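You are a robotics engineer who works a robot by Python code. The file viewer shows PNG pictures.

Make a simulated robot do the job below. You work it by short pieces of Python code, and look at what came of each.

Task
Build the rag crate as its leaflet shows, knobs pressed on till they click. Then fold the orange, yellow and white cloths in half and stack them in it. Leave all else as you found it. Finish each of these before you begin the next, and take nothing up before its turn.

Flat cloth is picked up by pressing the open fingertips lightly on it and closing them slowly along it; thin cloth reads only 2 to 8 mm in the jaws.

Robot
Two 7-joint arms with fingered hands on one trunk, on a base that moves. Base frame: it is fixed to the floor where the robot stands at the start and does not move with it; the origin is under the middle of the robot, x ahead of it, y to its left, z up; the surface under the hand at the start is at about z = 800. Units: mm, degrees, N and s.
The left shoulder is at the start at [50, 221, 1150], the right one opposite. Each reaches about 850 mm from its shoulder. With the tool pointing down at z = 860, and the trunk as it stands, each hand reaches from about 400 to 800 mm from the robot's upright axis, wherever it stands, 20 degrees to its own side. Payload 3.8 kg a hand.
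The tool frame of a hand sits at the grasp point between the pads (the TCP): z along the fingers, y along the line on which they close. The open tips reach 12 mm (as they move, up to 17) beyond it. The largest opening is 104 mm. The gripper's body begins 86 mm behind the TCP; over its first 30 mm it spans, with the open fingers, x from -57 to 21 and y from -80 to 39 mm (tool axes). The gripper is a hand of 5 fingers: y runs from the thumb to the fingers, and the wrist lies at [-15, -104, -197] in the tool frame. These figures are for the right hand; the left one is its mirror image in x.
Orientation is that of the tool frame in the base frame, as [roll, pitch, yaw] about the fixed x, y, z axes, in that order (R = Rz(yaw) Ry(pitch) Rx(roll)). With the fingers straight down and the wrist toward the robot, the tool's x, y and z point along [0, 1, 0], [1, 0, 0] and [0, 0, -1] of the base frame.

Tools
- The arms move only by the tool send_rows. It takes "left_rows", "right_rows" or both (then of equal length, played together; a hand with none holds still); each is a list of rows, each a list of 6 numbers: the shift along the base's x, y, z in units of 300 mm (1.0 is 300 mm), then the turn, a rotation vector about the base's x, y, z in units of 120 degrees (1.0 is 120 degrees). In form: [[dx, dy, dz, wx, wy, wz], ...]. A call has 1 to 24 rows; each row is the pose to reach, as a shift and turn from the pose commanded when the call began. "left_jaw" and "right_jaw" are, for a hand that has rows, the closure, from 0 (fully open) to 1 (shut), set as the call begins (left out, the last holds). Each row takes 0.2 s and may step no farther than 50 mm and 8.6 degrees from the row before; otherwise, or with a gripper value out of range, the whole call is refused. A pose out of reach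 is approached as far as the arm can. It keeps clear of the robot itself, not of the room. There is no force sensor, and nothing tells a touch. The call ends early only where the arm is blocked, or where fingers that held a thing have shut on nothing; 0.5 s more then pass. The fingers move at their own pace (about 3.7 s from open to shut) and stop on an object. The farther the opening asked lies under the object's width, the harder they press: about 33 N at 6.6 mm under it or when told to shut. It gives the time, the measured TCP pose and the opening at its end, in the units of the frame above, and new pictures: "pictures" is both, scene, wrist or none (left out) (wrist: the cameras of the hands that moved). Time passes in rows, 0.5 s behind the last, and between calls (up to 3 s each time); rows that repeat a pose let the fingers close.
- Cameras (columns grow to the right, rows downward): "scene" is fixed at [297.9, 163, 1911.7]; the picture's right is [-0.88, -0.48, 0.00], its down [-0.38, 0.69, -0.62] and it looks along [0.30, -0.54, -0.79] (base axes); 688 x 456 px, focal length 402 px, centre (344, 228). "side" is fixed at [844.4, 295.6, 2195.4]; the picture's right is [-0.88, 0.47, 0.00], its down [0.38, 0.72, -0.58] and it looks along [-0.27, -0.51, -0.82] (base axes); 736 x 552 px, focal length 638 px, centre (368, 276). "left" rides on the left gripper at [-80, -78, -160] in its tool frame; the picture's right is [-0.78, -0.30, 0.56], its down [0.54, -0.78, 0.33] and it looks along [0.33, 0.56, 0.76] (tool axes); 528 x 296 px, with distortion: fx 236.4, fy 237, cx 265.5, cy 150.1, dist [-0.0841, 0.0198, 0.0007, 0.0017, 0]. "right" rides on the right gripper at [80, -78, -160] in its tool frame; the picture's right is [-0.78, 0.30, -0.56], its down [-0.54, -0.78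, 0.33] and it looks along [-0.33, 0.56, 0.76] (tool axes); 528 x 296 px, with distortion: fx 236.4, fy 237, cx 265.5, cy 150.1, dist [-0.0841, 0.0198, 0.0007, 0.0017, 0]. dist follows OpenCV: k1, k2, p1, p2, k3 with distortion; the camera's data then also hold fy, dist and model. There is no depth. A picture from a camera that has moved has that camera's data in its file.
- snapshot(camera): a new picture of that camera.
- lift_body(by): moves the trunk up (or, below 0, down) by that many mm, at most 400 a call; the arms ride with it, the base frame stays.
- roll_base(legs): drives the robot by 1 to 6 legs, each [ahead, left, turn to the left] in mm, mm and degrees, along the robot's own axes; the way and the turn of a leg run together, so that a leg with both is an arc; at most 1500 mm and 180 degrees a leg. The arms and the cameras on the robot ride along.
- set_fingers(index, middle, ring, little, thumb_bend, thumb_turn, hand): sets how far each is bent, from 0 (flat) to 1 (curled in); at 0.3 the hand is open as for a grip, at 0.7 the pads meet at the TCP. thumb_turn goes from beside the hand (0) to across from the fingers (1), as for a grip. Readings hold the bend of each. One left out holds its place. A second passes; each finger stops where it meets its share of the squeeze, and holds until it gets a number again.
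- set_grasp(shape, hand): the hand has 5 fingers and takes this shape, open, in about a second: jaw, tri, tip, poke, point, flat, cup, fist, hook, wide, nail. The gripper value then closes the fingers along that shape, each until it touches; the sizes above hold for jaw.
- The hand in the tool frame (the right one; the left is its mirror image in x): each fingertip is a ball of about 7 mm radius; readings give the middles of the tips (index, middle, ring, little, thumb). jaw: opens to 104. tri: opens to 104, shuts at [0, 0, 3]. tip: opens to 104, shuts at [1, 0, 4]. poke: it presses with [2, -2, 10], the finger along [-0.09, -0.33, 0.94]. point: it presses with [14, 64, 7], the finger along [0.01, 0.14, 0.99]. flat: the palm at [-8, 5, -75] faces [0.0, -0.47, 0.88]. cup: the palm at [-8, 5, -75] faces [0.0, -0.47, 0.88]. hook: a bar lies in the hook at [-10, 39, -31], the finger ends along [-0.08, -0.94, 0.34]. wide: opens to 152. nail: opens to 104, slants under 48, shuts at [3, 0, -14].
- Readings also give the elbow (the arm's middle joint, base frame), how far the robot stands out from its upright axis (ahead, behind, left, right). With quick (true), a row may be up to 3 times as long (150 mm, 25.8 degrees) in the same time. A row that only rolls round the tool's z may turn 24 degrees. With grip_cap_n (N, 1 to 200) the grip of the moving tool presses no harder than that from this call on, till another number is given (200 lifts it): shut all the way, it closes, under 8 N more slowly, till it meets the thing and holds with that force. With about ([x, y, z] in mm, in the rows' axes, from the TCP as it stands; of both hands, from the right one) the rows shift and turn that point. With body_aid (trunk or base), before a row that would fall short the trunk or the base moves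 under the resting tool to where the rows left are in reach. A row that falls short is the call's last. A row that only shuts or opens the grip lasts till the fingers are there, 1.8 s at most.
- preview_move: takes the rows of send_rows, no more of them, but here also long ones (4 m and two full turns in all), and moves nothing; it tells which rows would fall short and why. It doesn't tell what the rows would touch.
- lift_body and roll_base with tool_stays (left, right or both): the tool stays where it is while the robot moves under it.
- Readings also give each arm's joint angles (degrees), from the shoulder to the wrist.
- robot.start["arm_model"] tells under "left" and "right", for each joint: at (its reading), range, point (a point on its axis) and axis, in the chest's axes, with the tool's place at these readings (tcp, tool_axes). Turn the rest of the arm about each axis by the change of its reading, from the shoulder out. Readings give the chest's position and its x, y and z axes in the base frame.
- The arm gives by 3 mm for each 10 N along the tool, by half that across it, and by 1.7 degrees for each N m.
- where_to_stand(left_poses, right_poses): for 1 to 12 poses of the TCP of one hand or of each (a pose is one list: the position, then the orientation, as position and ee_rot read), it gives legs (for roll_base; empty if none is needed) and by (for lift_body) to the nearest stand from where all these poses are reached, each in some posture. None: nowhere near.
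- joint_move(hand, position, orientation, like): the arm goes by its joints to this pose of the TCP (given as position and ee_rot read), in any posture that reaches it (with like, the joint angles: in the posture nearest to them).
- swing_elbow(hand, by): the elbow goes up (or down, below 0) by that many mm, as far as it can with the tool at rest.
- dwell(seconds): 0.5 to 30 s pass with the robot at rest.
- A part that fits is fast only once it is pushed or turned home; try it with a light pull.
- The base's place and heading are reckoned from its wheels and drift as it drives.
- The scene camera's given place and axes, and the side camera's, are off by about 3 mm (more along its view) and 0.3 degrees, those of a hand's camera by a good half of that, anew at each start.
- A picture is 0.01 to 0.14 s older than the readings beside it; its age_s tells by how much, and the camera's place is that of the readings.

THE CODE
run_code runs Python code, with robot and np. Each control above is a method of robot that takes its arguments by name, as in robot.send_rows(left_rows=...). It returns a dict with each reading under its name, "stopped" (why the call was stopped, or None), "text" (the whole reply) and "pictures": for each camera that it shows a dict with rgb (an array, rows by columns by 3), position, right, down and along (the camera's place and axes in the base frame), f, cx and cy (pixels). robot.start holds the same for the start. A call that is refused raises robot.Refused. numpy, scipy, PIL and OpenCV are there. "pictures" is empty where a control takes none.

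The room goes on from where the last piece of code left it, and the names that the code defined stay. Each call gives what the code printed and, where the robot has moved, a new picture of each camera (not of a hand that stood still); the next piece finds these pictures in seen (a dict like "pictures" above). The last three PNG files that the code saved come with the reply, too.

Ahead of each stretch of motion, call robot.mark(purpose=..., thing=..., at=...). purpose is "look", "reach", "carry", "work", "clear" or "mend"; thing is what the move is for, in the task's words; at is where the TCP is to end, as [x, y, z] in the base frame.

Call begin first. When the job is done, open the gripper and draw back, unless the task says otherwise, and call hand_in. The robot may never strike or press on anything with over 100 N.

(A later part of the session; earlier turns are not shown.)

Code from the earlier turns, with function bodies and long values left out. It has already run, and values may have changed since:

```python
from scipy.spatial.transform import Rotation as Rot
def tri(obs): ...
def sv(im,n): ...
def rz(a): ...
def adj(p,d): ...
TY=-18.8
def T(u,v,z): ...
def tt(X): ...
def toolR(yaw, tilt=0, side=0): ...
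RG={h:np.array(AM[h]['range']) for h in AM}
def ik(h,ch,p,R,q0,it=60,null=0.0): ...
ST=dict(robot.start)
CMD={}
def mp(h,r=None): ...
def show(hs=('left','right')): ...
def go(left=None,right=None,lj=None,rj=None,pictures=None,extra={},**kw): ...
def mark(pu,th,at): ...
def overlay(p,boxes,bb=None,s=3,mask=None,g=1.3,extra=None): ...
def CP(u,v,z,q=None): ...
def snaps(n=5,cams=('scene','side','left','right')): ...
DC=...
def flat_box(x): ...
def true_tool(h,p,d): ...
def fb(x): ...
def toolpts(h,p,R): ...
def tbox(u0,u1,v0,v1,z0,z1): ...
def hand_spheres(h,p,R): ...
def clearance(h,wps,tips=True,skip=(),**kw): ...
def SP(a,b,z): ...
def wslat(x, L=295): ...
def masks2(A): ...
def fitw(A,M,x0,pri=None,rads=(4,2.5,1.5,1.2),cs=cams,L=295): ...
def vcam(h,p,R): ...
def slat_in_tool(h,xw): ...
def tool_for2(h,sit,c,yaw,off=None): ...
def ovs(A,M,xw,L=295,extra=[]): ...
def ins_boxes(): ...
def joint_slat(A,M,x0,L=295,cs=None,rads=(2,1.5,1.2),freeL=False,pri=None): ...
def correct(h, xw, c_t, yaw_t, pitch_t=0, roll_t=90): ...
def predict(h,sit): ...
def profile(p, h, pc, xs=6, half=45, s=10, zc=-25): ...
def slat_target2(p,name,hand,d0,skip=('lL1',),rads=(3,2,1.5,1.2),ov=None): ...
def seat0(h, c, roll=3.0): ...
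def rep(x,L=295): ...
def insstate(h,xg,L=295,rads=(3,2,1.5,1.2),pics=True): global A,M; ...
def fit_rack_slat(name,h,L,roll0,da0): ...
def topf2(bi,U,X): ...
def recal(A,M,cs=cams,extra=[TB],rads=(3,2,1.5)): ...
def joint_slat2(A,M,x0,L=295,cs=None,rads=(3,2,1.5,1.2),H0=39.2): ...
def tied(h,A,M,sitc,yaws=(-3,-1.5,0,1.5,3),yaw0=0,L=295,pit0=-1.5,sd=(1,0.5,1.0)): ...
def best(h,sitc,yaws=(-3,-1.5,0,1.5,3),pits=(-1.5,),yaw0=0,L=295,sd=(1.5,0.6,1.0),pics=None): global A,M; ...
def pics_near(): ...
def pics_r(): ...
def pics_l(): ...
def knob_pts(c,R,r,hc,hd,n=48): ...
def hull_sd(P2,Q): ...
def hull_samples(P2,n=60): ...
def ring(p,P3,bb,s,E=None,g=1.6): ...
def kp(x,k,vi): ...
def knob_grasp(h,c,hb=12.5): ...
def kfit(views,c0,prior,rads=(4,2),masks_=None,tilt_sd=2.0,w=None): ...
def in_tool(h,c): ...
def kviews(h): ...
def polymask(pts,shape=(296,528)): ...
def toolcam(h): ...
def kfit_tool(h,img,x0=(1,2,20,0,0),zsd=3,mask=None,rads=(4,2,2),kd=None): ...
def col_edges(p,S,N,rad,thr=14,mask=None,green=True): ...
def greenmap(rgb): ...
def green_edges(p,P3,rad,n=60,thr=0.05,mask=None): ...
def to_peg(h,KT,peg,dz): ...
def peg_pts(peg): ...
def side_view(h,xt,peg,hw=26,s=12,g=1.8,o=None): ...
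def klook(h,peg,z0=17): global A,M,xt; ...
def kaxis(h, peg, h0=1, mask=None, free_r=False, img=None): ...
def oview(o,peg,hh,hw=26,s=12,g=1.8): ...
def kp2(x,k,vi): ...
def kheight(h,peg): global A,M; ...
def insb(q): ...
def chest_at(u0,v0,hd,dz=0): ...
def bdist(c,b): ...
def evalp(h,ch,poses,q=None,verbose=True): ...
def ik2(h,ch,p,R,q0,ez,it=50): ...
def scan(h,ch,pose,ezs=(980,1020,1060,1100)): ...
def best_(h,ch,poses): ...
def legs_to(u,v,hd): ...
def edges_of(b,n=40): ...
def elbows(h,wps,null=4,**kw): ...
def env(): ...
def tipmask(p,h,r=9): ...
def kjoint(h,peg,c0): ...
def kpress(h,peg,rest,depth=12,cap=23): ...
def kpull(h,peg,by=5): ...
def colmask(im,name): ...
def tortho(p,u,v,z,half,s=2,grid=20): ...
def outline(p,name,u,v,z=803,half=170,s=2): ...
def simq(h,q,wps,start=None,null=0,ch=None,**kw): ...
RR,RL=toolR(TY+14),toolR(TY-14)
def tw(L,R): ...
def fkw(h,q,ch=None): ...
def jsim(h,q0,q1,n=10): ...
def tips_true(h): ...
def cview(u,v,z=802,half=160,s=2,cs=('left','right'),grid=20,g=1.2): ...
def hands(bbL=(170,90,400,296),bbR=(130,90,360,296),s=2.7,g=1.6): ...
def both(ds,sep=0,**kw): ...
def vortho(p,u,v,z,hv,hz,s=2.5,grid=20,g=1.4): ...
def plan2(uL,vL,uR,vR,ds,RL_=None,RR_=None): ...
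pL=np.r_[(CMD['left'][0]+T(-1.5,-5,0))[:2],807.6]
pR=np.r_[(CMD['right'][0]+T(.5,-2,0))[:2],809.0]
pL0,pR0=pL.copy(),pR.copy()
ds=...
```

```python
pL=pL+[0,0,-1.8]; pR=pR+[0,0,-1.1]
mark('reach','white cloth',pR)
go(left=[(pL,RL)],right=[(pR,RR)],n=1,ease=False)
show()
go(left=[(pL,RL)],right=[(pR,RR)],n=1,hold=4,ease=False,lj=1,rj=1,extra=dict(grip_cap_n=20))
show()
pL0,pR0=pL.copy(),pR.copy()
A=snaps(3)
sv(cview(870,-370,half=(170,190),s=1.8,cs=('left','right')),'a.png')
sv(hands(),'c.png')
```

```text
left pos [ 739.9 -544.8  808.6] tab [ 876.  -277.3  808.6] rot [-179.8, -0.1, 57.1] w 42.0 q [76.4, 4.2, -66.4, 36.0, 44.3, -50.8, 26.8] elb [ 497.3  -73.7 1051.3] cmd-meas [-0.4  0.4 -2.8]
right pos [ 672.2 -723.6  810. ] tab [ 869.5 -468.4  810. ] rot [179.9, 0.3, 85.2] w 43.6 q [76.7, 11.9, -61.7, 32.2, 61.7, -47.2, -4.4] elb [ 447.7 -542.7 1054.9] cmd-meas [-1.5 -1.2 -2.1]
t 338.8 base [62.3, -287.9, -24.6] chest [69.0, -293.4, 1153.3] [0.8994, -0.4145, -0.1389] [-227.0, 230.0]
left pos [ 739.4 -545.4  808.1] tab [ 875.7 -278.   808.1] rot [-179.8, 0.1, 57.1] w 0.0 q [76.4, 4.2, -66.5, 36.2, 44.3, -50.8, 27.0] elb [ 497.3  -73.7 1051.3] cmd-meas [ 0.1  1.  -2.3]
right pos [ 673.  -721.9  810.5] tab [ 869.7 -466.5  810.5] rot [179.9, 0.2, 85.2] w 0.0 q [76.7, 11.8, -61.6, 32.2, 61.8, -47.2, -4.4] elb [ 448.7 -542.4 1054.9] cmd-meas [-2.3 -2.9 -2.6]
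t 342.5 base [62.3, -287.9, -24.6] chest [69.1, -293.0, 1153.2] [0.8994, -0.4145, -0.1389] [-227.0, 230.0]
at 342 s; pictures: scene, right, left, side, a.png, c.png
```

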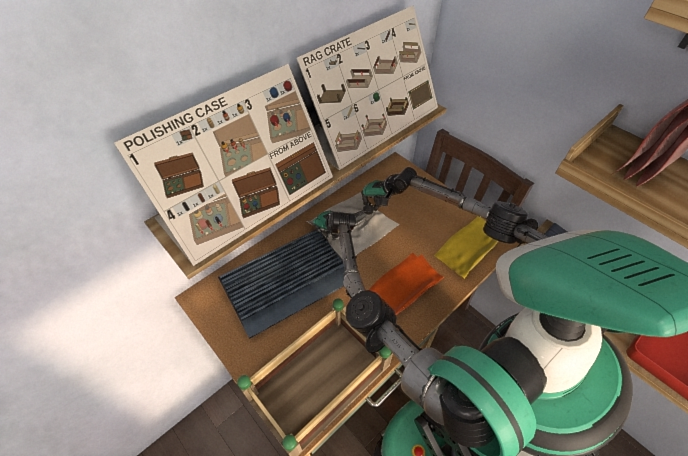

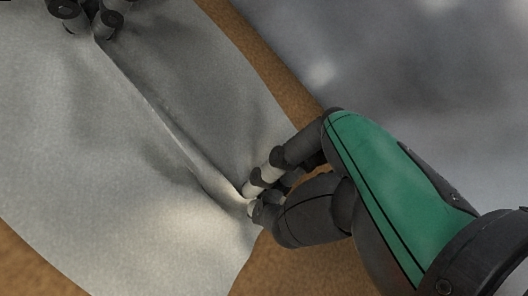

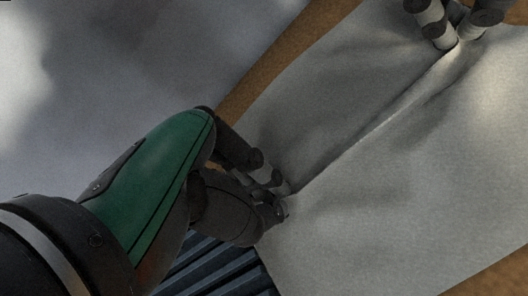

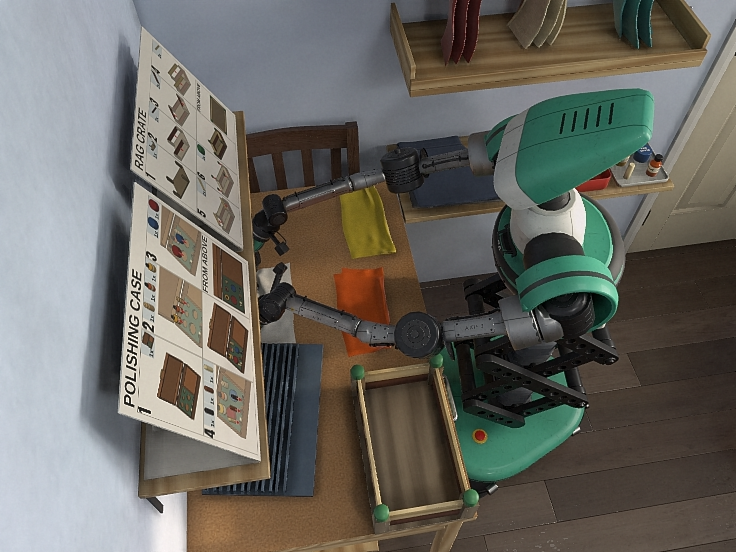

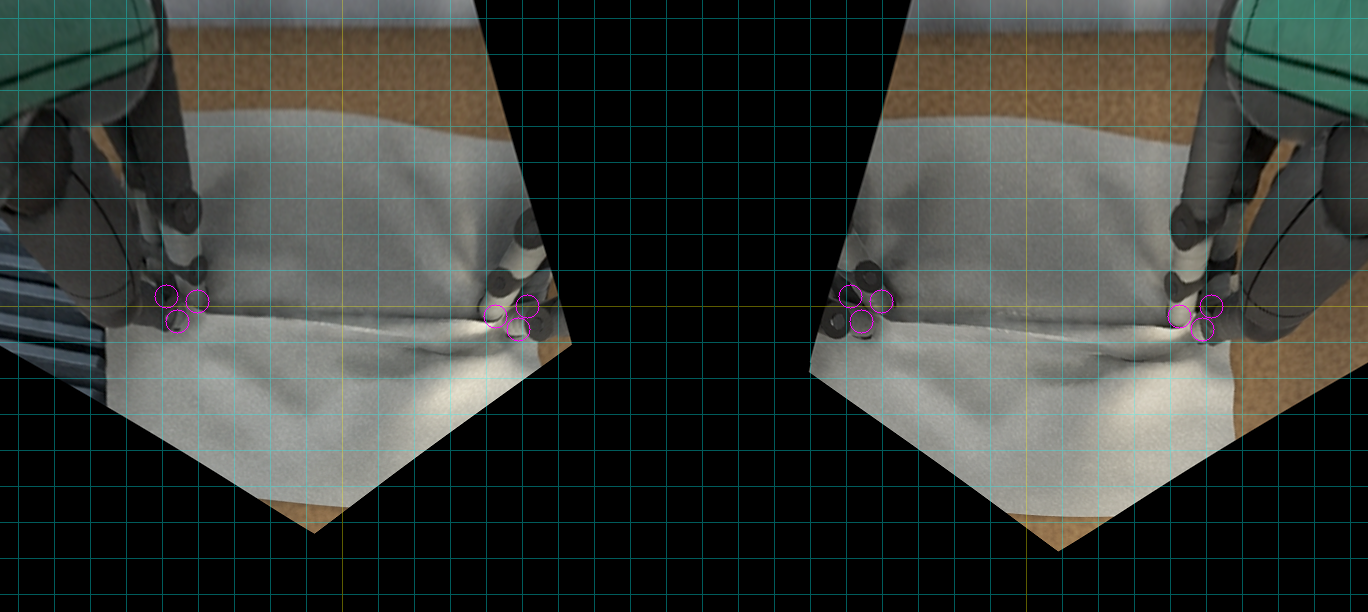

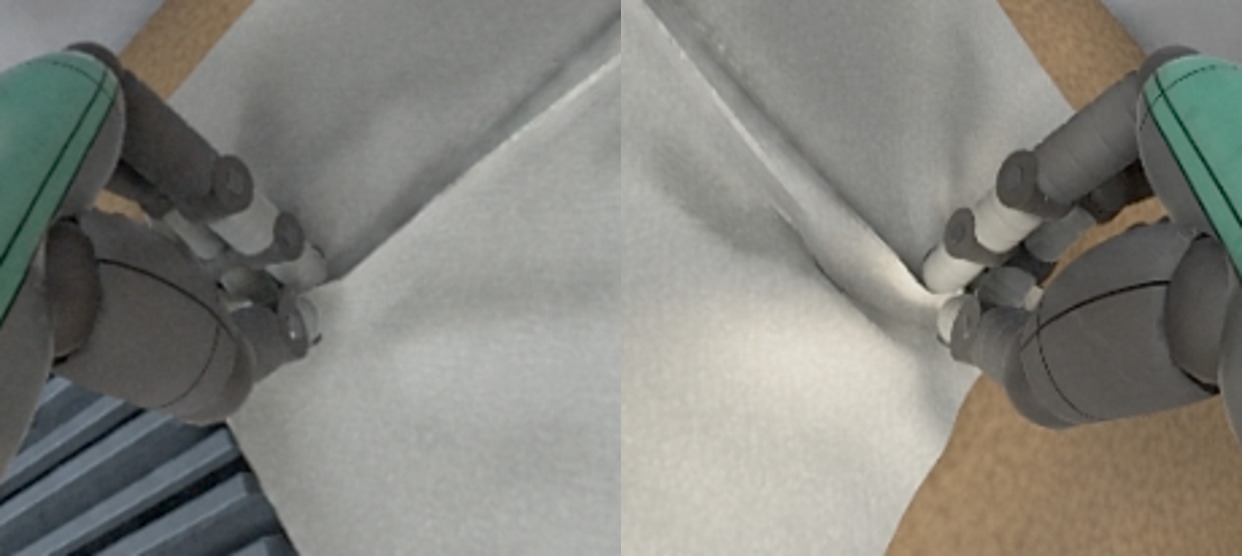

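```python
mark('work','white cloth',pR0+T(-200,-20,12))
both([(-20,0,42)],n=3)
show()
A=snaps(3)
sv(cview(850,-370,half=(170,190),s=1.8,cs=('left','right')),'a.png')
sv(hands(),'c.png')
```

```text
left pos [ 720.7 -539.6  846.5] tab [ 856.1 -278.6  846.5] rot [-179.9, -0.1, 57.2] w 0.0 q [76.0, 11.6, -66.2, 53.1, 42.0, -59.5, 33.6] elb [ 499.1  -36.1 1051. ] cmd-meas [-0.1  1.7  1.3]
right pos [ 653.8 -716.6  849.1] tab [ 849.9 -467.7  849.1] rot [-180.0, 0.1, 85.2] w 0.0 q [76.7, 21.8, -65.0, 51.3, 60.3, -53.3, 6.4] elb [ 433.1 -589.7 1058.9] cmd-meas [-2.  -1.8  0.8]
t 343.6 base [62.3, -287.9, -24.6] chest [69.6, -293.5, 1154.1] [0.8994, -0.4145, -0.1388] [-227.0, 230.0]
at 344 s; pictures: scene, right, left, side, a.png, c.png
```

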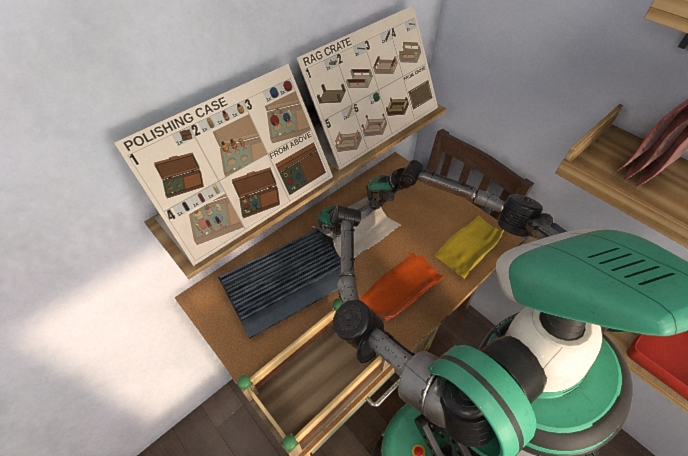

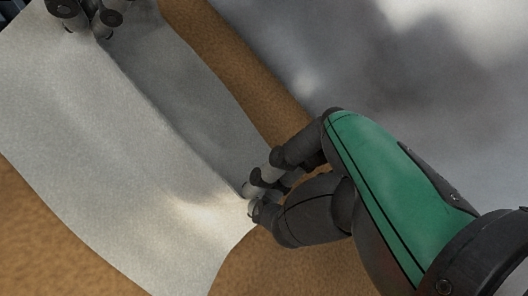

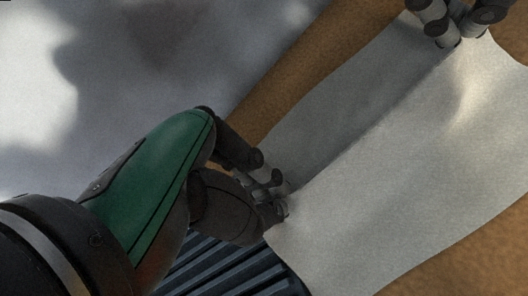

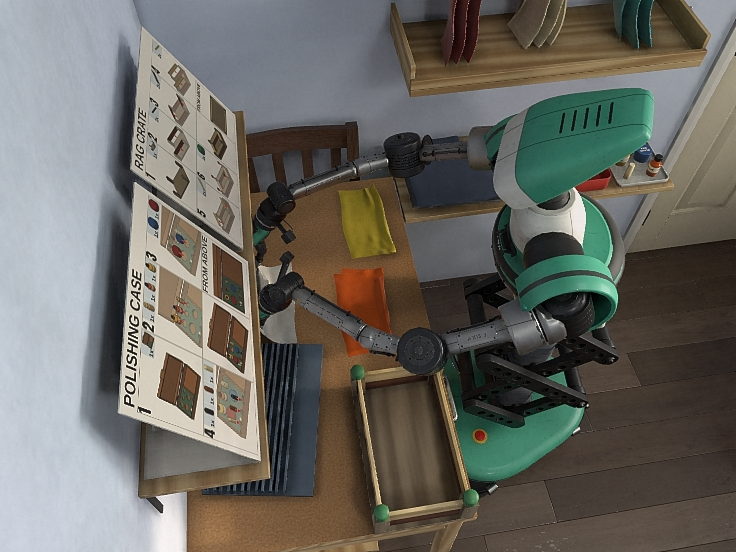

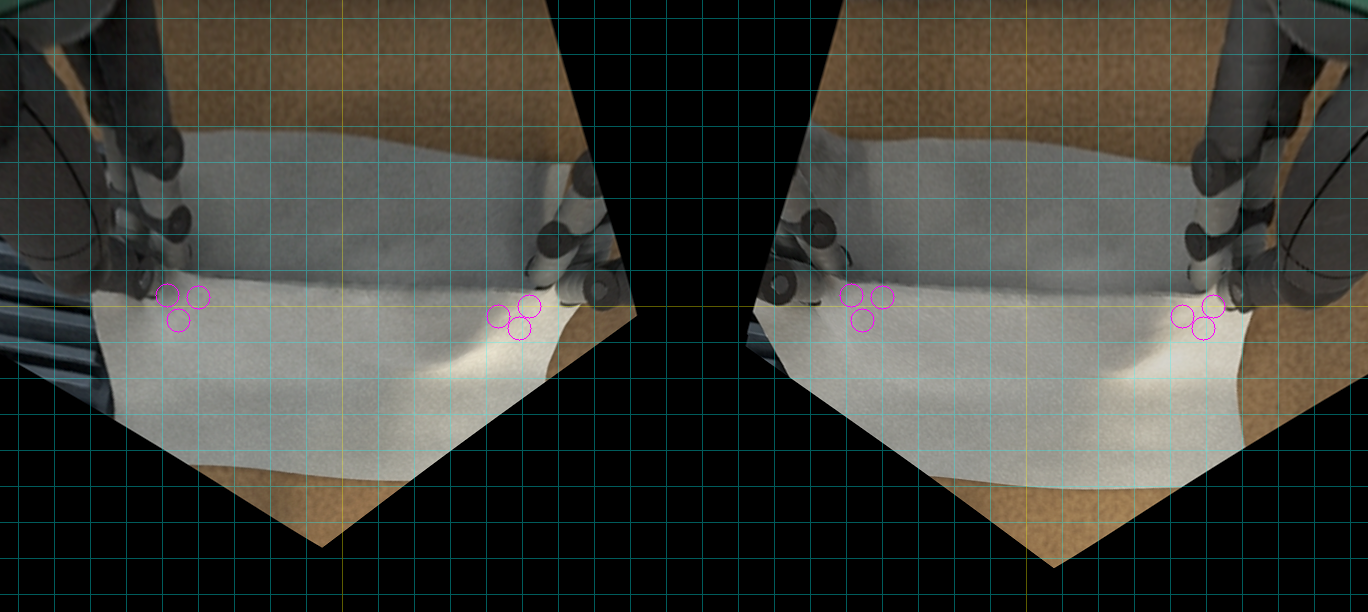

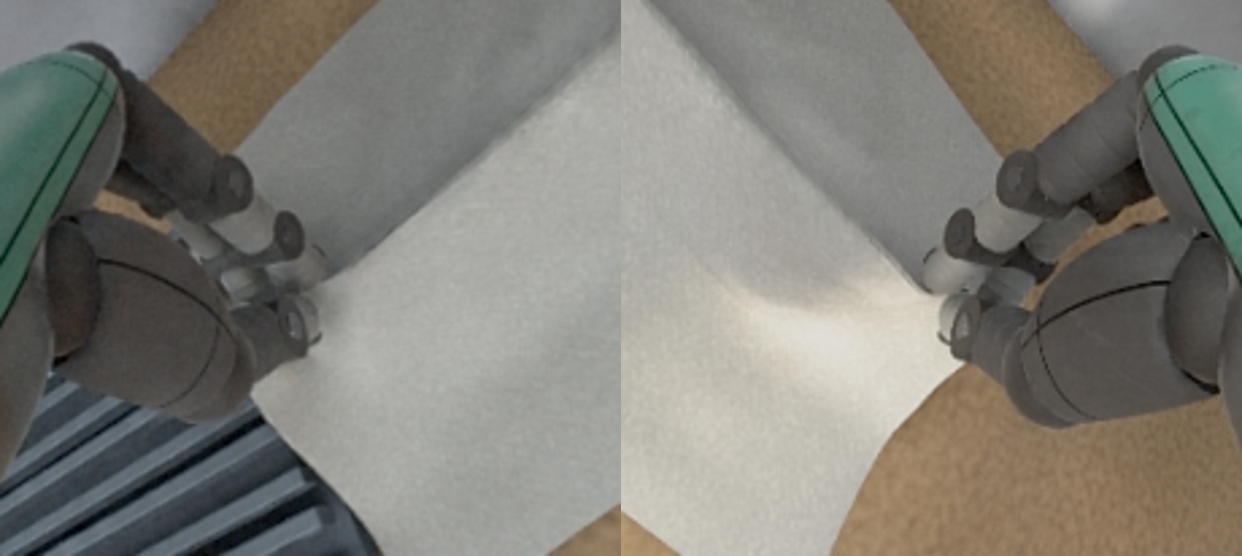

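```python
both([(-50,-5,98),(-66,-14,143)],sep=3,n=5)
show()
A=snaps(3)
u_=tt(mp('right')[0])[0]
sv(np.hstack([vortho(adj(A[c],DC[c]),u_-12,-385,880,190,110,s=1.8) for c in('left','right')]),'a.png')
sv(np.hstack([vortho(adj(A[c],DC[c]),u_-12,-385,880,190,110,s=1.8) for c in('scene','side')]),'b.png')
sv(hands(),'c.png')
```

```text
left pos [ 672.4 -535.6  948. ] tab [ 809.1 -290.3  948. ] rot [-180.0, 0.1, 57.2] w 0.0 q [81.3, 18.2, -64.8, 73.5, 44.6, -75.3, 41.3] elb [ 504.7   -2.6 1079. ] cmd-meas [1.1 2.1 0.8]
right pos [ 604.8 -716.6  950.6] tab [ 803.5 -483.5  950.6] rot [180.0, -0.1, 85.3] w 0.0 q [80.8, 34.8, -62.4, 74.0, 62.3, -66.5, 14.7] elb [ 408.  -649.2 1087. ] cmd-meas [-2.1 -3.   0.3]
t 345.0 base [62.3, -287.9, -24.6] chest [69.2, -293.4, 1153.9] [0.8994, -0.4145, -0.1386] [-227.0, 230.0]
at 347 s; pictures: scene, right, left, side, a.png, b.png, c.png
```

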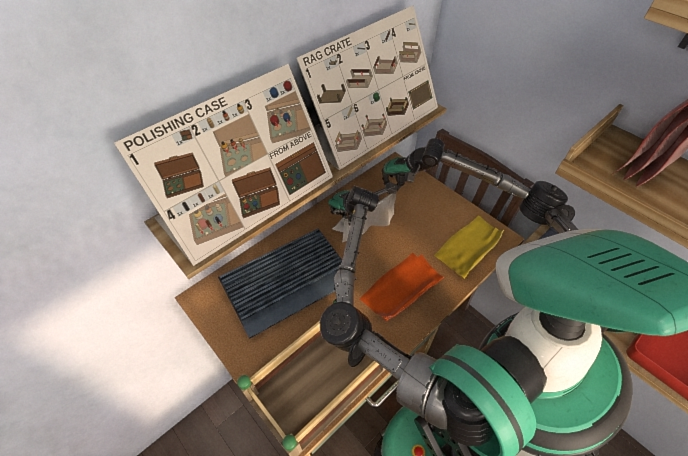

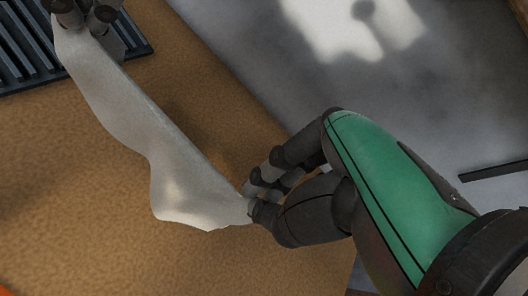

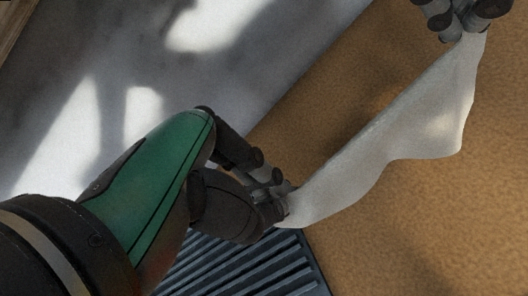

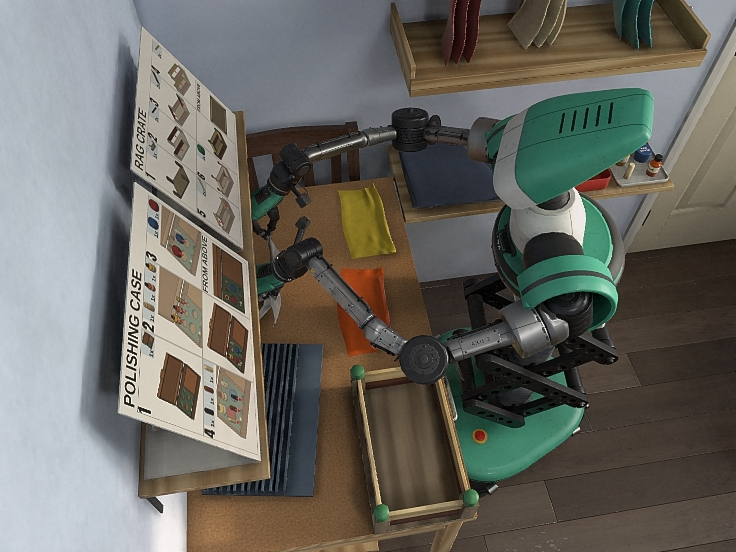

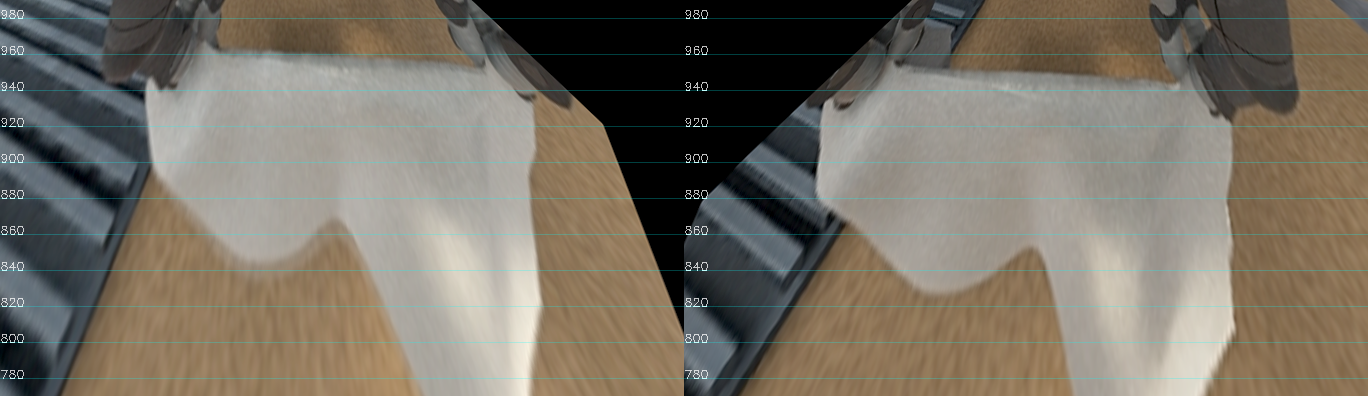

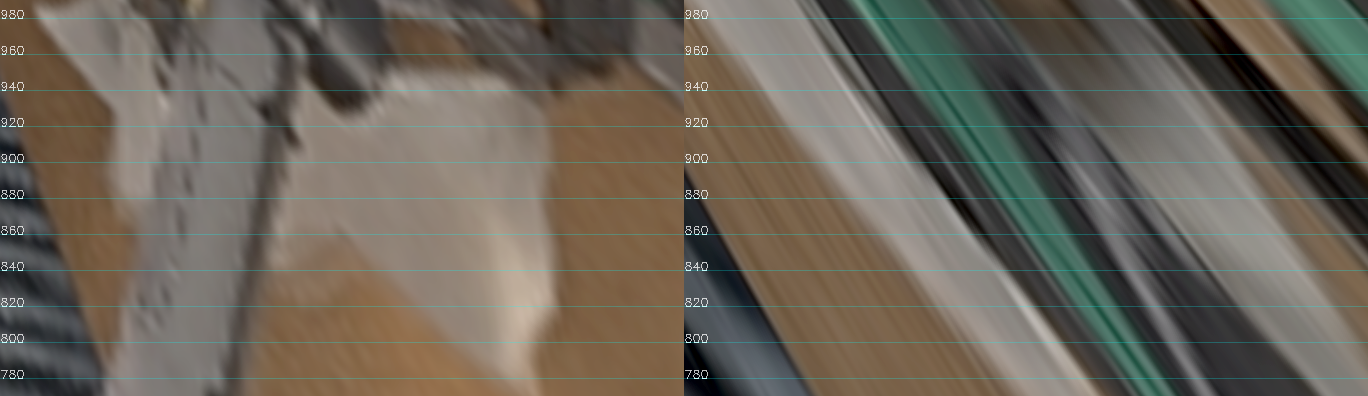

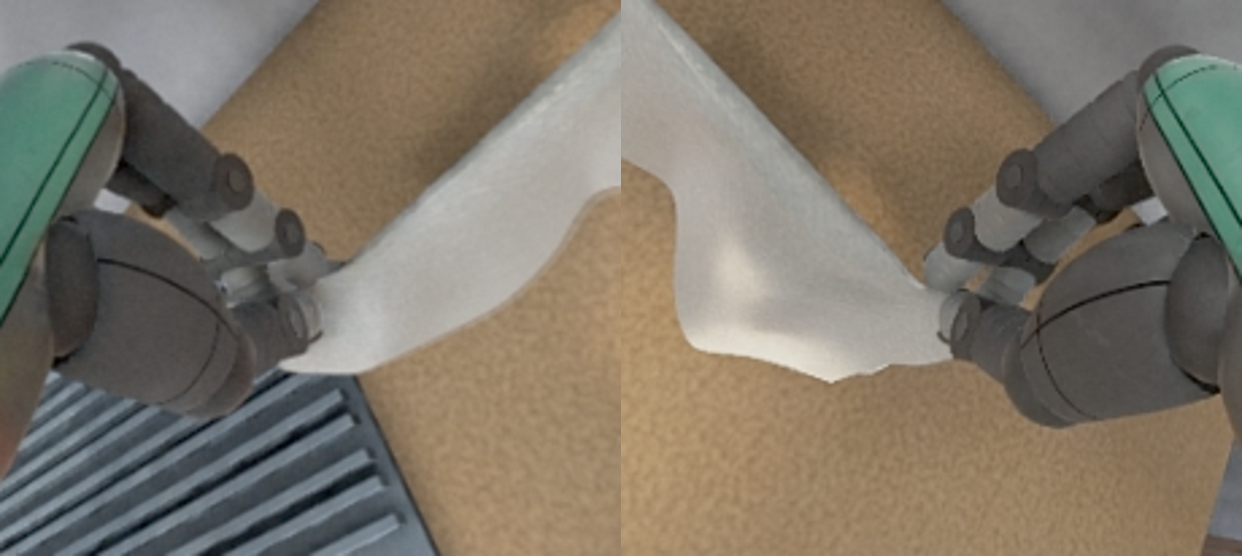

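```python
sv(np.hstack([overlay(A['left'],[],(260,10,510,250),2.7,g=1.5),overlay(A['right'],[],(30,10,280,250),2.7,g=1.5)]),'a.png')
sv(np.hstack([overlay(A['scene'],[],(310,160,430,270),5.5,g=1.4),overlay(A['side'],[],(220,225,340,335),5.5,g=1.4)]),'b.png')
L_=adj(A['left'],DC['left']); R__=adj(A['right'],DC['right'])
for a,b in(((461,152),(155,217)),((391,160),(147,157))):
    try: print(tt(tri([(L_,a),(R__,b)])))
    except Exception as e: print(e)
```

```text
setting an array element with a sequence. The requested array has an inhomogeneous shape after 1 dimensions. The detected shape was (2,) + inhomogeneous part.
setting an array element with a sequence. The requested array has an inhomogeneous shape after 1 dimensions. The detected shape was (2,) + inhomogeneous part.
at 347 s; pictures: a.png, b.png
```

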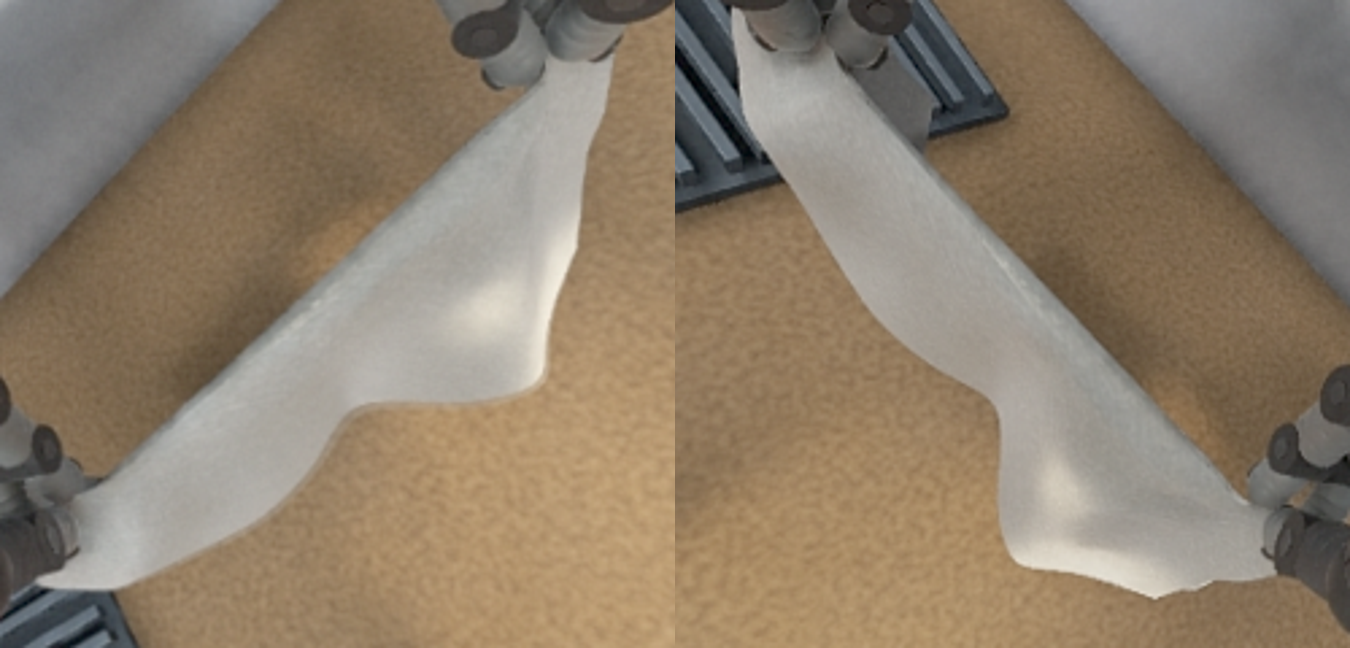

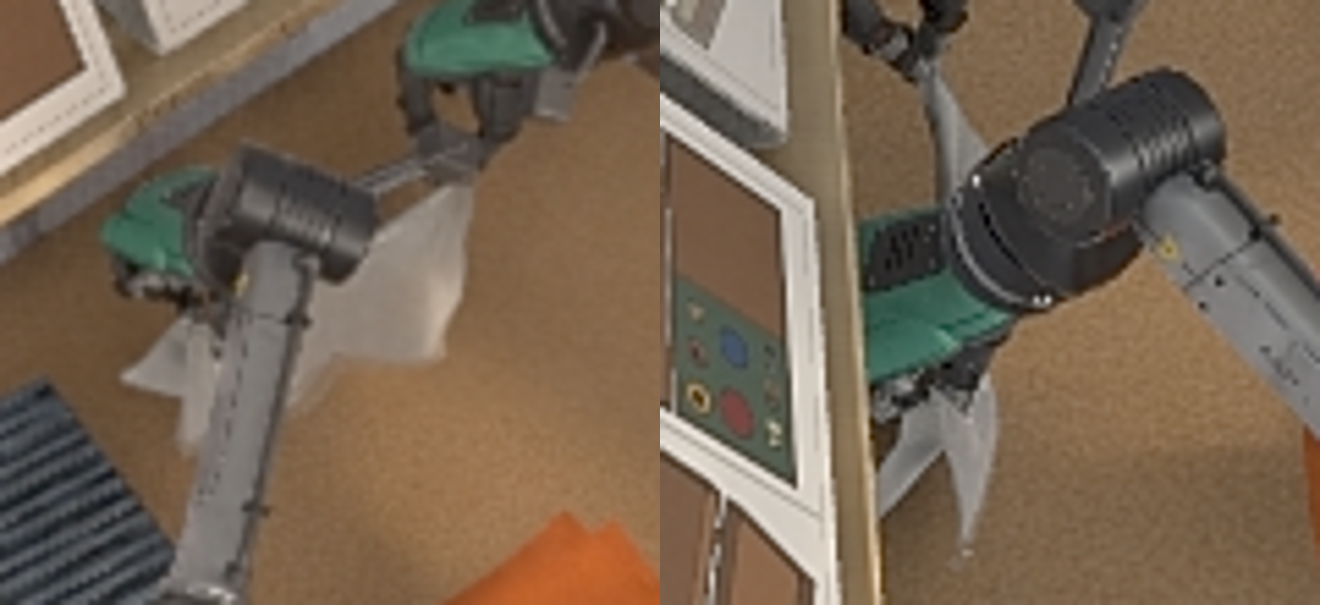

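```python
S_=adj(A['scene'],DC['scene'])
for ob in([(L_,(461,151)),(R__,(156,217)),(S_,(310+442/5.5,160+355/5.5))],[(L_,(391,161)),(R__,(149,159)),(S_,(310+332/5.5,160+355/5.5))],[(L_,(473.5,101)),(R__,(208,231)),(S_,(310+463/5.5,160+290/5.5))]):
    X,e=tri([(p,np.array(uv)) for p,uv in ob]); print(tt(X),np.round(e,1))
D_=adj(A['side'],DC['side'])
for a,b in(((310+185/5.5,160+455/5.5),(220+(962-660)/5.5,225+565/5.5)),((310+120/5.5,160+378/5.5),(220+(880-660)/5.5,225+515/5.5))):
    X,e=tri([(S_,np.array(a)),(D_,np.array(b))]); print(tt(X),np.round(e,1))
```

```text
[ 759.3 -438.3  840.7] [ 1.6  1.   1.2 -1.4 -2.   0.7]
[ 798.  -388.6  842.7] [ 1.6  0.5  0.9 -1.7 -0.3  1.5]
[ 790.5 -496.3  822.2] [ 1.6  0.4  1.1 -1.7 -1.3  2. ]
[ 806.9 -274.7  842.1] [-0.1  0.2 -0.1 -0.2]
[ 832.5 -252.2  921.4] [ 0.9 -1.7  0.5  1.3]
at 347 s; pictures: none, as the robot has not moved
```

```python
ds=[(-48,-26,110),(-85,-28,96),(-170,-28,22),(-203,-28,12)]
for h,p0,R_,s_ in(('left',pL0,RL,3),('right',pR0,RR,-3)):
    w=[(p0+T(*d)+T(0,s_,0),R_) for d in ds]
    print(simq(h,ST[h+'_joint angles'],w)[1]); clearance(h,w,step=12)
```

```text
margin 38 clear 160 elbow z 1004..1075 end [ 462.   47. 1004.] q [ 64.  28. -74. 102.  28. -77.  63.]
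left 22 rows; joint margin 37; near: {('w2', 'shelf'): (14, 2), ('palm', 'shelf'): (13, 0), ('tip', 'table'): (6, 21)}
margin 37 clear 65 elbow z 1045..1080 end [ 298. -727. 1047.] q [ 59.  58. -66. 107.  50. -54.  32.]
right 22 rows; joint margin 37; near: {('w2', 'shelf'): (20, 2), ('palm', 'shelf'): (14, 0), ('tip', 'table'): (7, 21)}
at 347 s; pictures: none, as the robot has not moved
```

```python
mark('work','white cloth',pR0+T(-203,-31,12))
both(ds,sep=3,step=24)
show()
A=snaps(3)
sv(cview(730,-400,half=(150,190),s=1.8,cs=('left','right')),'a.png')
sv(cview(700,-400,half=(190,190),s=1.8,cs=('side','scene')),'b.png')
```

```text
left pos [ 538.  -504.5  817.8] tab [ 671.9 -304.2  817.8] rot [179.9, 0.2, 57.2] w 0.0 q [64.6, 27.7, -74.8, 101.8, 28.3, -76.3, 63.8] elb [ 463.7   46.9 1006. ] cmd-meas [1.3 1.9 0. ]
right pos [ 470.6 -685.1  819.6] tab [ 666.3 -496.9  819.6] rot [179.9, -0.2, 85.4] w 0.0 q [58.6, 57.4, -64.9, 106.9, 49.8, -54.2, 31.8] elb [ 299.7 -725.2 1043.9] cmd-meas [-2.1 -3.6  0.3]
t 349.7 base [62.3, -287.9, -24.6] chest [69.4, -293.4, 1153.9] [0.8994, -0.4145, -0.1387] [-227.0, 230.0]
at 350 s; pictures: scene, right, left, side, a.png, b.png
```

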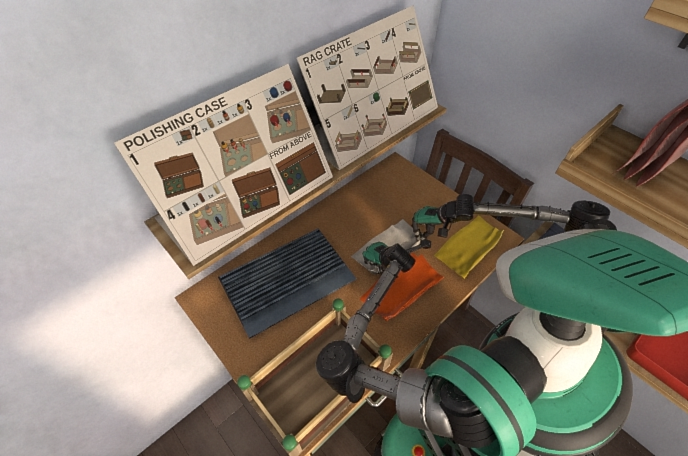

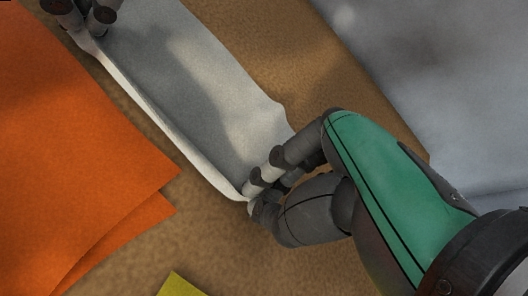

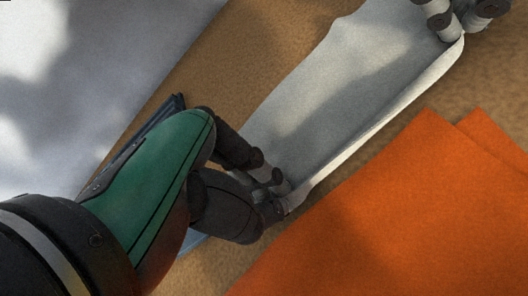

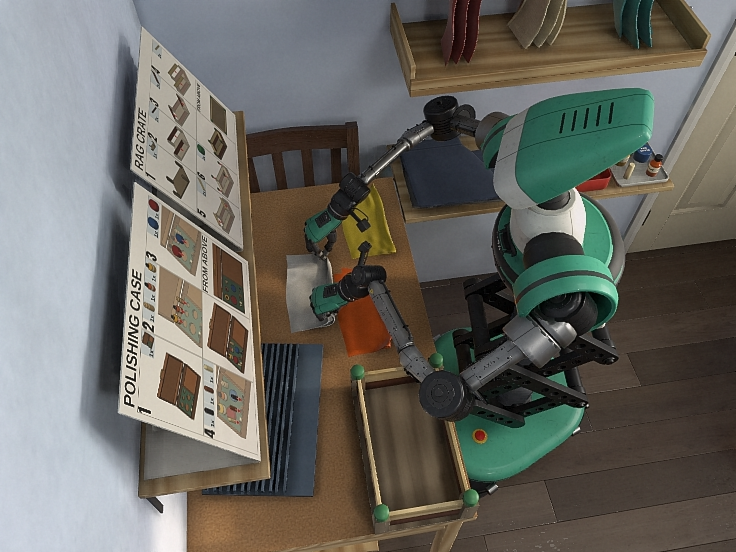

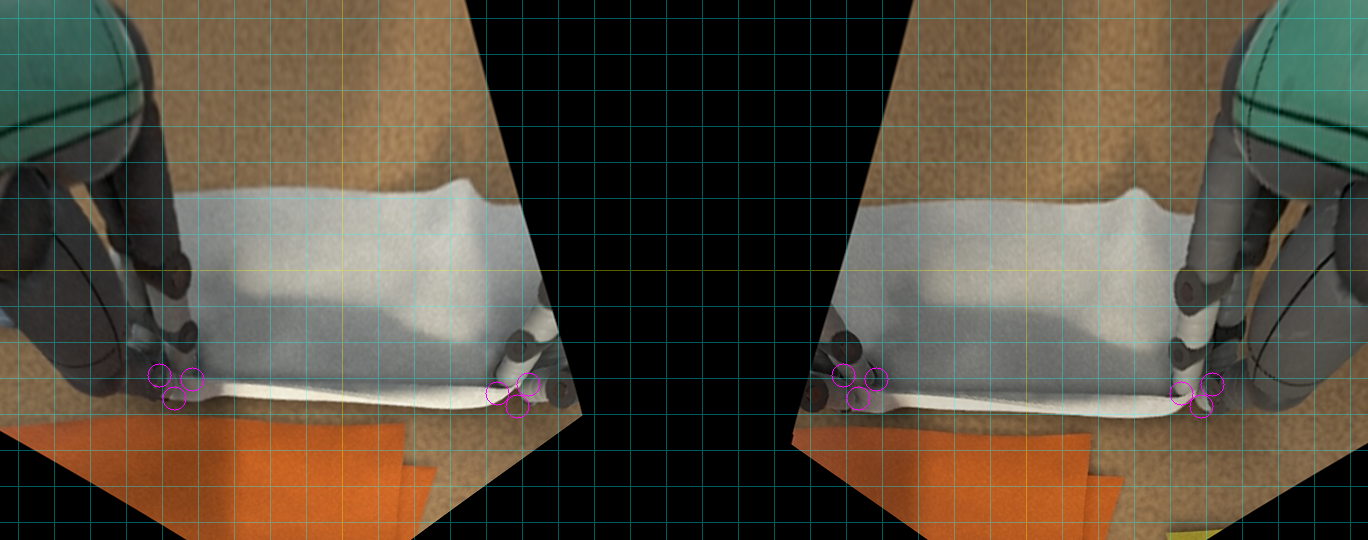

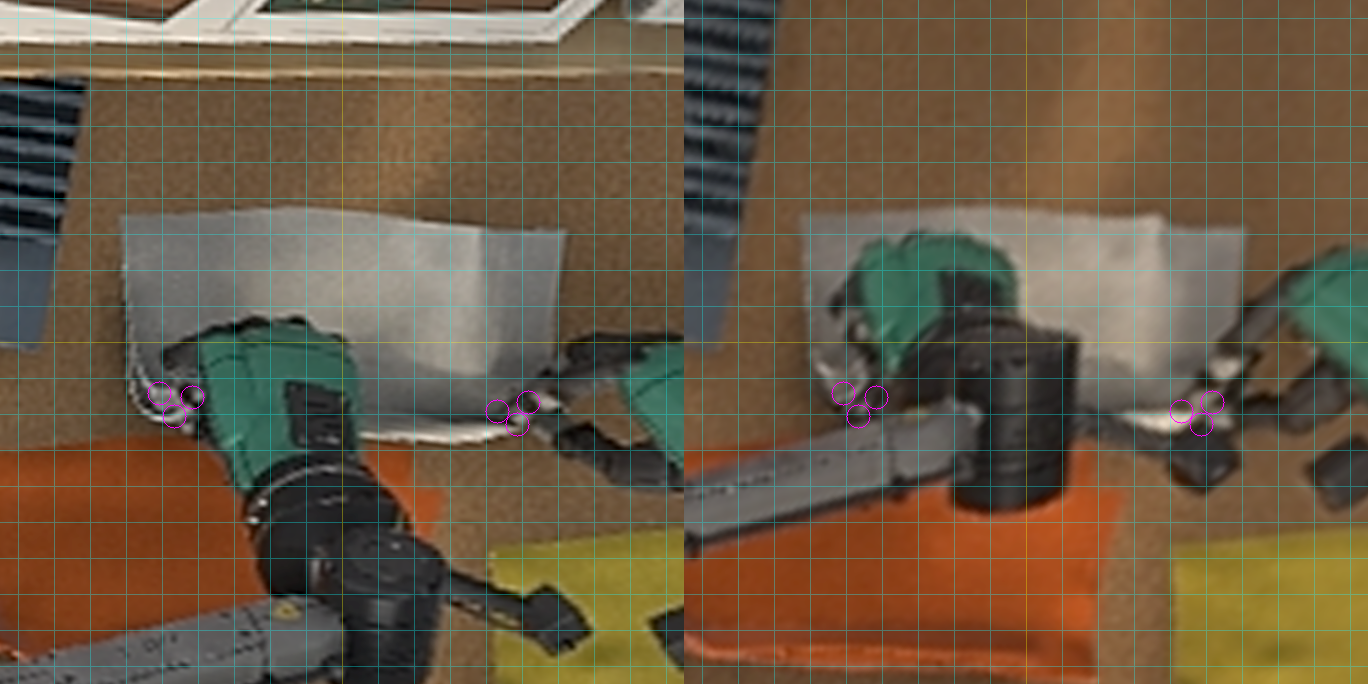

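```python
print(RG['left'].T,RG['right'].T)
from scipy.spatial.transform import Slerp
def simpath(h,q,keys,n=5):
    # keys: list of (p,R,(u0,v0,hd,dz))
    E=env(); out=[]; q=np.array(q,float); lo,hi=RG[h].T
    for a,b in zip(keys[:-1],keys[1:]):
        sl=Slerp([0,1],Rot.from_matrix([a[1],b[1]])); mm=99;jj=-1; cl=999; ck=''; ez=[]
        for t in np.arange(1,n+1)/n:
            st=np.array(a[2])*(1-t)+np.array(b[2])*t; ch=chest_at(*st)
            q,e,m,P=ik(h,ch,a[0]*(1-t)+b[0]*t,sl(t).as_matrix(),q,it=25)
            m=m if e<1.5 else -e
            if m<mm: mm=m; jj=int(np.argmin(np.minimum(q-lo,hi-q)))+1
            S=[(P[3],60),((P[2]+P[3])/2,50),((P[3]+P[5])/2,36)]
            for c,r in S:
                for k in E:
                    if k in('wall','base','rack'): continue
                    d=bdist(c,E[k])-r
                    if d<cl: cl,ck=d,k
        out.append((round(mm),jj,round(cl),ck,np.round(tt(P[3])).astype(int).tolist(),np.round(q).astype(int).tolist()))
    return q,out
uC,vC=tt(CP(0,0,0))[:2]; print(uC,vC)
S0=(151.7,-252.5,-5.8,0)
def seq(h,S1,S2,uP,vP,tilt=12,dirn=1,zc=1055,start=None,S0=S0,toe=14):
    s=1 if h=='left' else -1; R0=toolR(TY-toe*s); R1=rz(TY)@Rot.from_euler('y',-tilt,degrees=True).as_matrix()@rz(-TY)@R0
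    p0=start or CMD[h]
    K_=[(p0[0],p0[1],S0),(p0[0]+[0,0,45],p0[1],S0),(T(uP,vP+97*s,850),R0,S1),(T(uP,vP+97*s,810),R0,S1),(T(uP+40,vP+97*s,940),R0,S1),(T(uP+20,vP+60+97*s,zc),R1,S1),
        (T(uC-55*dirn,vC+97*s,zc),R1,S2),(T(uC-60*dirn,vC+97*s,925),R1,S2),(T(uC+52*dirn,vC+97*s,830),R1,S2)]
    return K_
for S1,S2 in(((110,-220,0,0),)*2,((90,-180,0,0),)*2,((110,-240,-5,0),(100,-100,5,0)),((100,-240,-5,60),(90,-60,5,60))):
    print(S1,S2)
    for h in('left','right'):
        q,o=simpath(h,ST[h+'_joint angles'],seq(h,S1,S2,530,-312)); print(h,[x[:4] for x in o[1:]],o[-1][4:])
```

```text
[[ -66.  -23. -147.    2. -164. -115. -172.]
 [ 170.  147.  147.  144.  164.  115.  172.]] [[ -66.  -23. -147.    2. -164. -115. -172.]
 [ 170.  147.  147.  144.  164.  115.  172.]]
537.3946401105088 64.35095846879672
(110, -220, 0, 0) (110, -220, 0, 0)
left [(18, 4, 68, 'post-11'), (19, 4, 63, 'post-11'), (21, 4, 66, 'post-11'), (8, 4, 99, 'post-11'), (-25, 4, 159, 'post-11'), (4, 4, 314, 'post-11'), (9, 4, 168, 'post-11')] ([171, 293, 1147], [67, 94, -86, 115, 50, -19, 33])
right [(8, 4, 54, 'upshelf'), (9, 4, 56, 'upshelf'), (11, 4, 49, 'upshelf'), (4, 4, 45, 'upshelf'), (4, 6, 52, 'upshelf'), (6, 6, 183, 'post-1-1'), (18, 6, 138, 'post-1-1')] ([433, -398, 1050], [79, -3, -97, 86, 22, -78, 85])
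(90, -180, 0, 0) (90, -180, 0, 0)
left [(27, 4, 65, 'post-11'), (27, 4, 60, 'post-11'), (23, 6, 64, 'post-11'), (15, 4, 98, 'post-11'), (-6, 4, 136, 'post-11'), (2, 4, 308, 'post-11'), (7, 4, 162, 'post-11')] ([178, 330, 1130], [60, 88, -77, 116, 42, -25, 42])
right [(13, 4, 51, 'upshelf'), (14, 4, 53, 'upshelf'), (15, 4, 46, 'upshelf'), (7, 4, 36, 'upshelf'), (5, 6, 49, 'upshelf'), (7, 6, 174, 'sideshelf'), (19, 6, 135, 'post-1-1')] ([415, -397, 1044], [77, 4, -95, 91, 21, -77, 82])
(110, -240, -5, 0) (100, -100, 5, 0)
left [(12, 4, 74, 'post-11'), (13, 4, 68, 'post-11'), (14, 4, 72, 'post-11'), (2, 4, 106, 'post-11'), (-28, 4, 163, 'post-11'), (-54, 4, 280, 'post-11'), (1, 4, 142, 'post-11')] ([198, 398, 1072], [51, 72, -65, 120, 32, -42, 47])
right [(12, 4, 69, 'upshelf'), (13, 4, 78, 'upshelf'), (15, 4, 64, 'upshelf'), (9, 4, 51, 'upshelf'), (0, 6, 55, 'upshelf'), (2, 6, 171, 'sideshelf'), (15, 4, 134, 'post-1-1')] ([429, -399, 1037], [74, 26, -92, 111, 17, -79, 82])
(100, -240, -5, 60) (90, -60, 5, 60)
left [(19, 4, 99, 'post-1-1'), (20, 4, 103, 'post-1-1'), (20, 4, 116, 'post-1-1'), (2, 4, 148, 'post-11'), (-45, 4, 213, 'post-11'), (-49, 4, 273, 'post-11'), (5, 4, 148, 'post-11')] ([220, 415, 1095], [51, 61, -72, 113, 18, -42, 55])
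right [(19, 4, 31, 'upshelf'), (20, 4, 32, 'upshelf'), (21, 4, 17, 'upshelf'), (9, 4, 10, 'upshelf'), (5, 4, 29, 'upshelf'), (5, 4, 168, 'sideshelf'), (14, 4, 138, 'post-1-1')] ([385, -390, 1057], [62, 32, -88, 108, 7, -71, 79])
at 350 s; pictures: none, as the robot has not moved
```

```python
res=[]
for u0 in(0,30,60):
  for v0 in(-240,-180,-120):
    for hd in(-8,0,8):
      for dz in(0,):
        S1=(u0,v0,hd,dz); mm=[];cc=[]
        for h in('left','right'):
            q,o=simpath(h,ST[h+'_joint angles'],seq(h,S1,S1,530,-312),n=3); mm.append(min((x[0],x[1]) for x in o[1:])); cc.append(min((x[2],x[3]) for x in o[1:]))
        res.append((min(mm)[0],S1,mm,cc))
res.sort(key=lambda x:-x[0])
for r_ in res[:14]: print(r_)
```

```text
(17, (0, -180, 0, 0), [(17, 4), (17, 6)], [(92, 'post-1-1'), (45, 'upshelf')])
(14, (0, -240, 8, 0), [(26, 4), (14, 6)], [(92, 'post-1-1'), (45, 'upshelf')])
(12, (0, -180, 8, 0), [(23, 4), (12, 6)], [(92, 'post-1-1'), (32, 'upshelf')])
(12, (0, -120, 0, 0), [(12, 4), (17, 6)], [(91, 'post-1-1'), (40, 'upshelf')])
(12, (30, -240, 0, 0), [(14, 4), (12, 2)], [(92, 'post-1-1'), (51, 'upshelf')])
(11, (0, -180, -8, 0), [(11, 4), (11, 2)], [(90, 'post-1-1'), (51, 'upshelf')])
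(11, (0, -120, 8, 0), [(18, 4), (11, 6)], [(92, 'post-1-1'), (15, 'upshelf')])
(11, (30, -180, 0, 0), [(11, 4), (13, 6)], [(87, 'post-1-1'), (43, 'upshelf')])
(10, (30, -240, 8, 0), [(20, 4), (10, 6)], [(92, 'post-1-1'), (43, 'upshelf')])
(9, (0, -240, 0, 0), [(20, 4), (9, 2)], [(93, 'post-1-1'), (52, 'upshelf')])
(8, (30, -180, 8, 0), [(17, 4), (8, 6)], [(91, 'post-1-1'), (26, 'upshelf')])
(8, (60, -240, 0, 0), [(8, 4), (11, 6)], [(89, 'post-1-1'), (49, 'upshelf')])
(7, (0, -120, -8, 0), [(7, 4), (21, 6)], [(86, 'post-1-1'), (54, 'upshelf')])
(6, (30, -120, 0, 0), [(6, 4), (13, 6)], [(85, 'post-1-1'), (32, 'upshelf')])
at 350 s; pictures: none, as the robot has not moved
```

```python
pl,pr=CMD['left'][0].copy(),CMD['right'][0].copy()
mark('clear','white cloth',pr+[0,0,65])
j=1-30/104
go(left=[(pl,RL)],right=[(pr,RR)],n=1,hold=2,ease=False,lj=j,rj=j)
go(left=[(pl+[0,0,65],RL)],right=[(pr+[0,0,65],RR)],n=3)
show()
A=snaps(3)
sv(cview(680,-400,half=(170,200),s=1.7,cs=('left','right')),'a.png')
sv(cview(660,-400,half=(190,190),s=1.8,cs=('side','scene')),'b.png')
sv(np.hstack([overlay(A['left'],[],(228,0,528,296),2.3,g=1.4),overlay(A['right'],[],(0,0,300,296),2.3,g=1.4)]),'c.png')
```

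```text
left pos [ 540.4 -502.8  882.4] tab [ 673.6 -301.8  882.4] rot [-179.9, 0.0, 57.2] w 30.0 q [69.0, 27.8, -69.9, 105.5, 34.1, -83.7, 61.1] elb [ 475.4   46.7 1026.1] cmd-meas [-1.1  0.2  0.4]
right pos [ 469.3 -688.   884.6] tab [ 666.  -500.1  884.6] rot [-180.0, 0.0, 85.4] w 32.2 q [63.6, 59.2, -60.9, 110.8, 56.2, -61.8, 30.1] elb [ 300.8 -731.3 1064.1] cmd-meas [-0.8 -0.7  0.3]
t 352.1 base [62.3, -287.9, -24.6] chest [69.4, -293.5, 1153.8] [0.8994, -0.4145, -0.1389] [-227.0, 230.0]
at 352 s; pictures: scene, right, left, side, a.png, b.png, c.png
```

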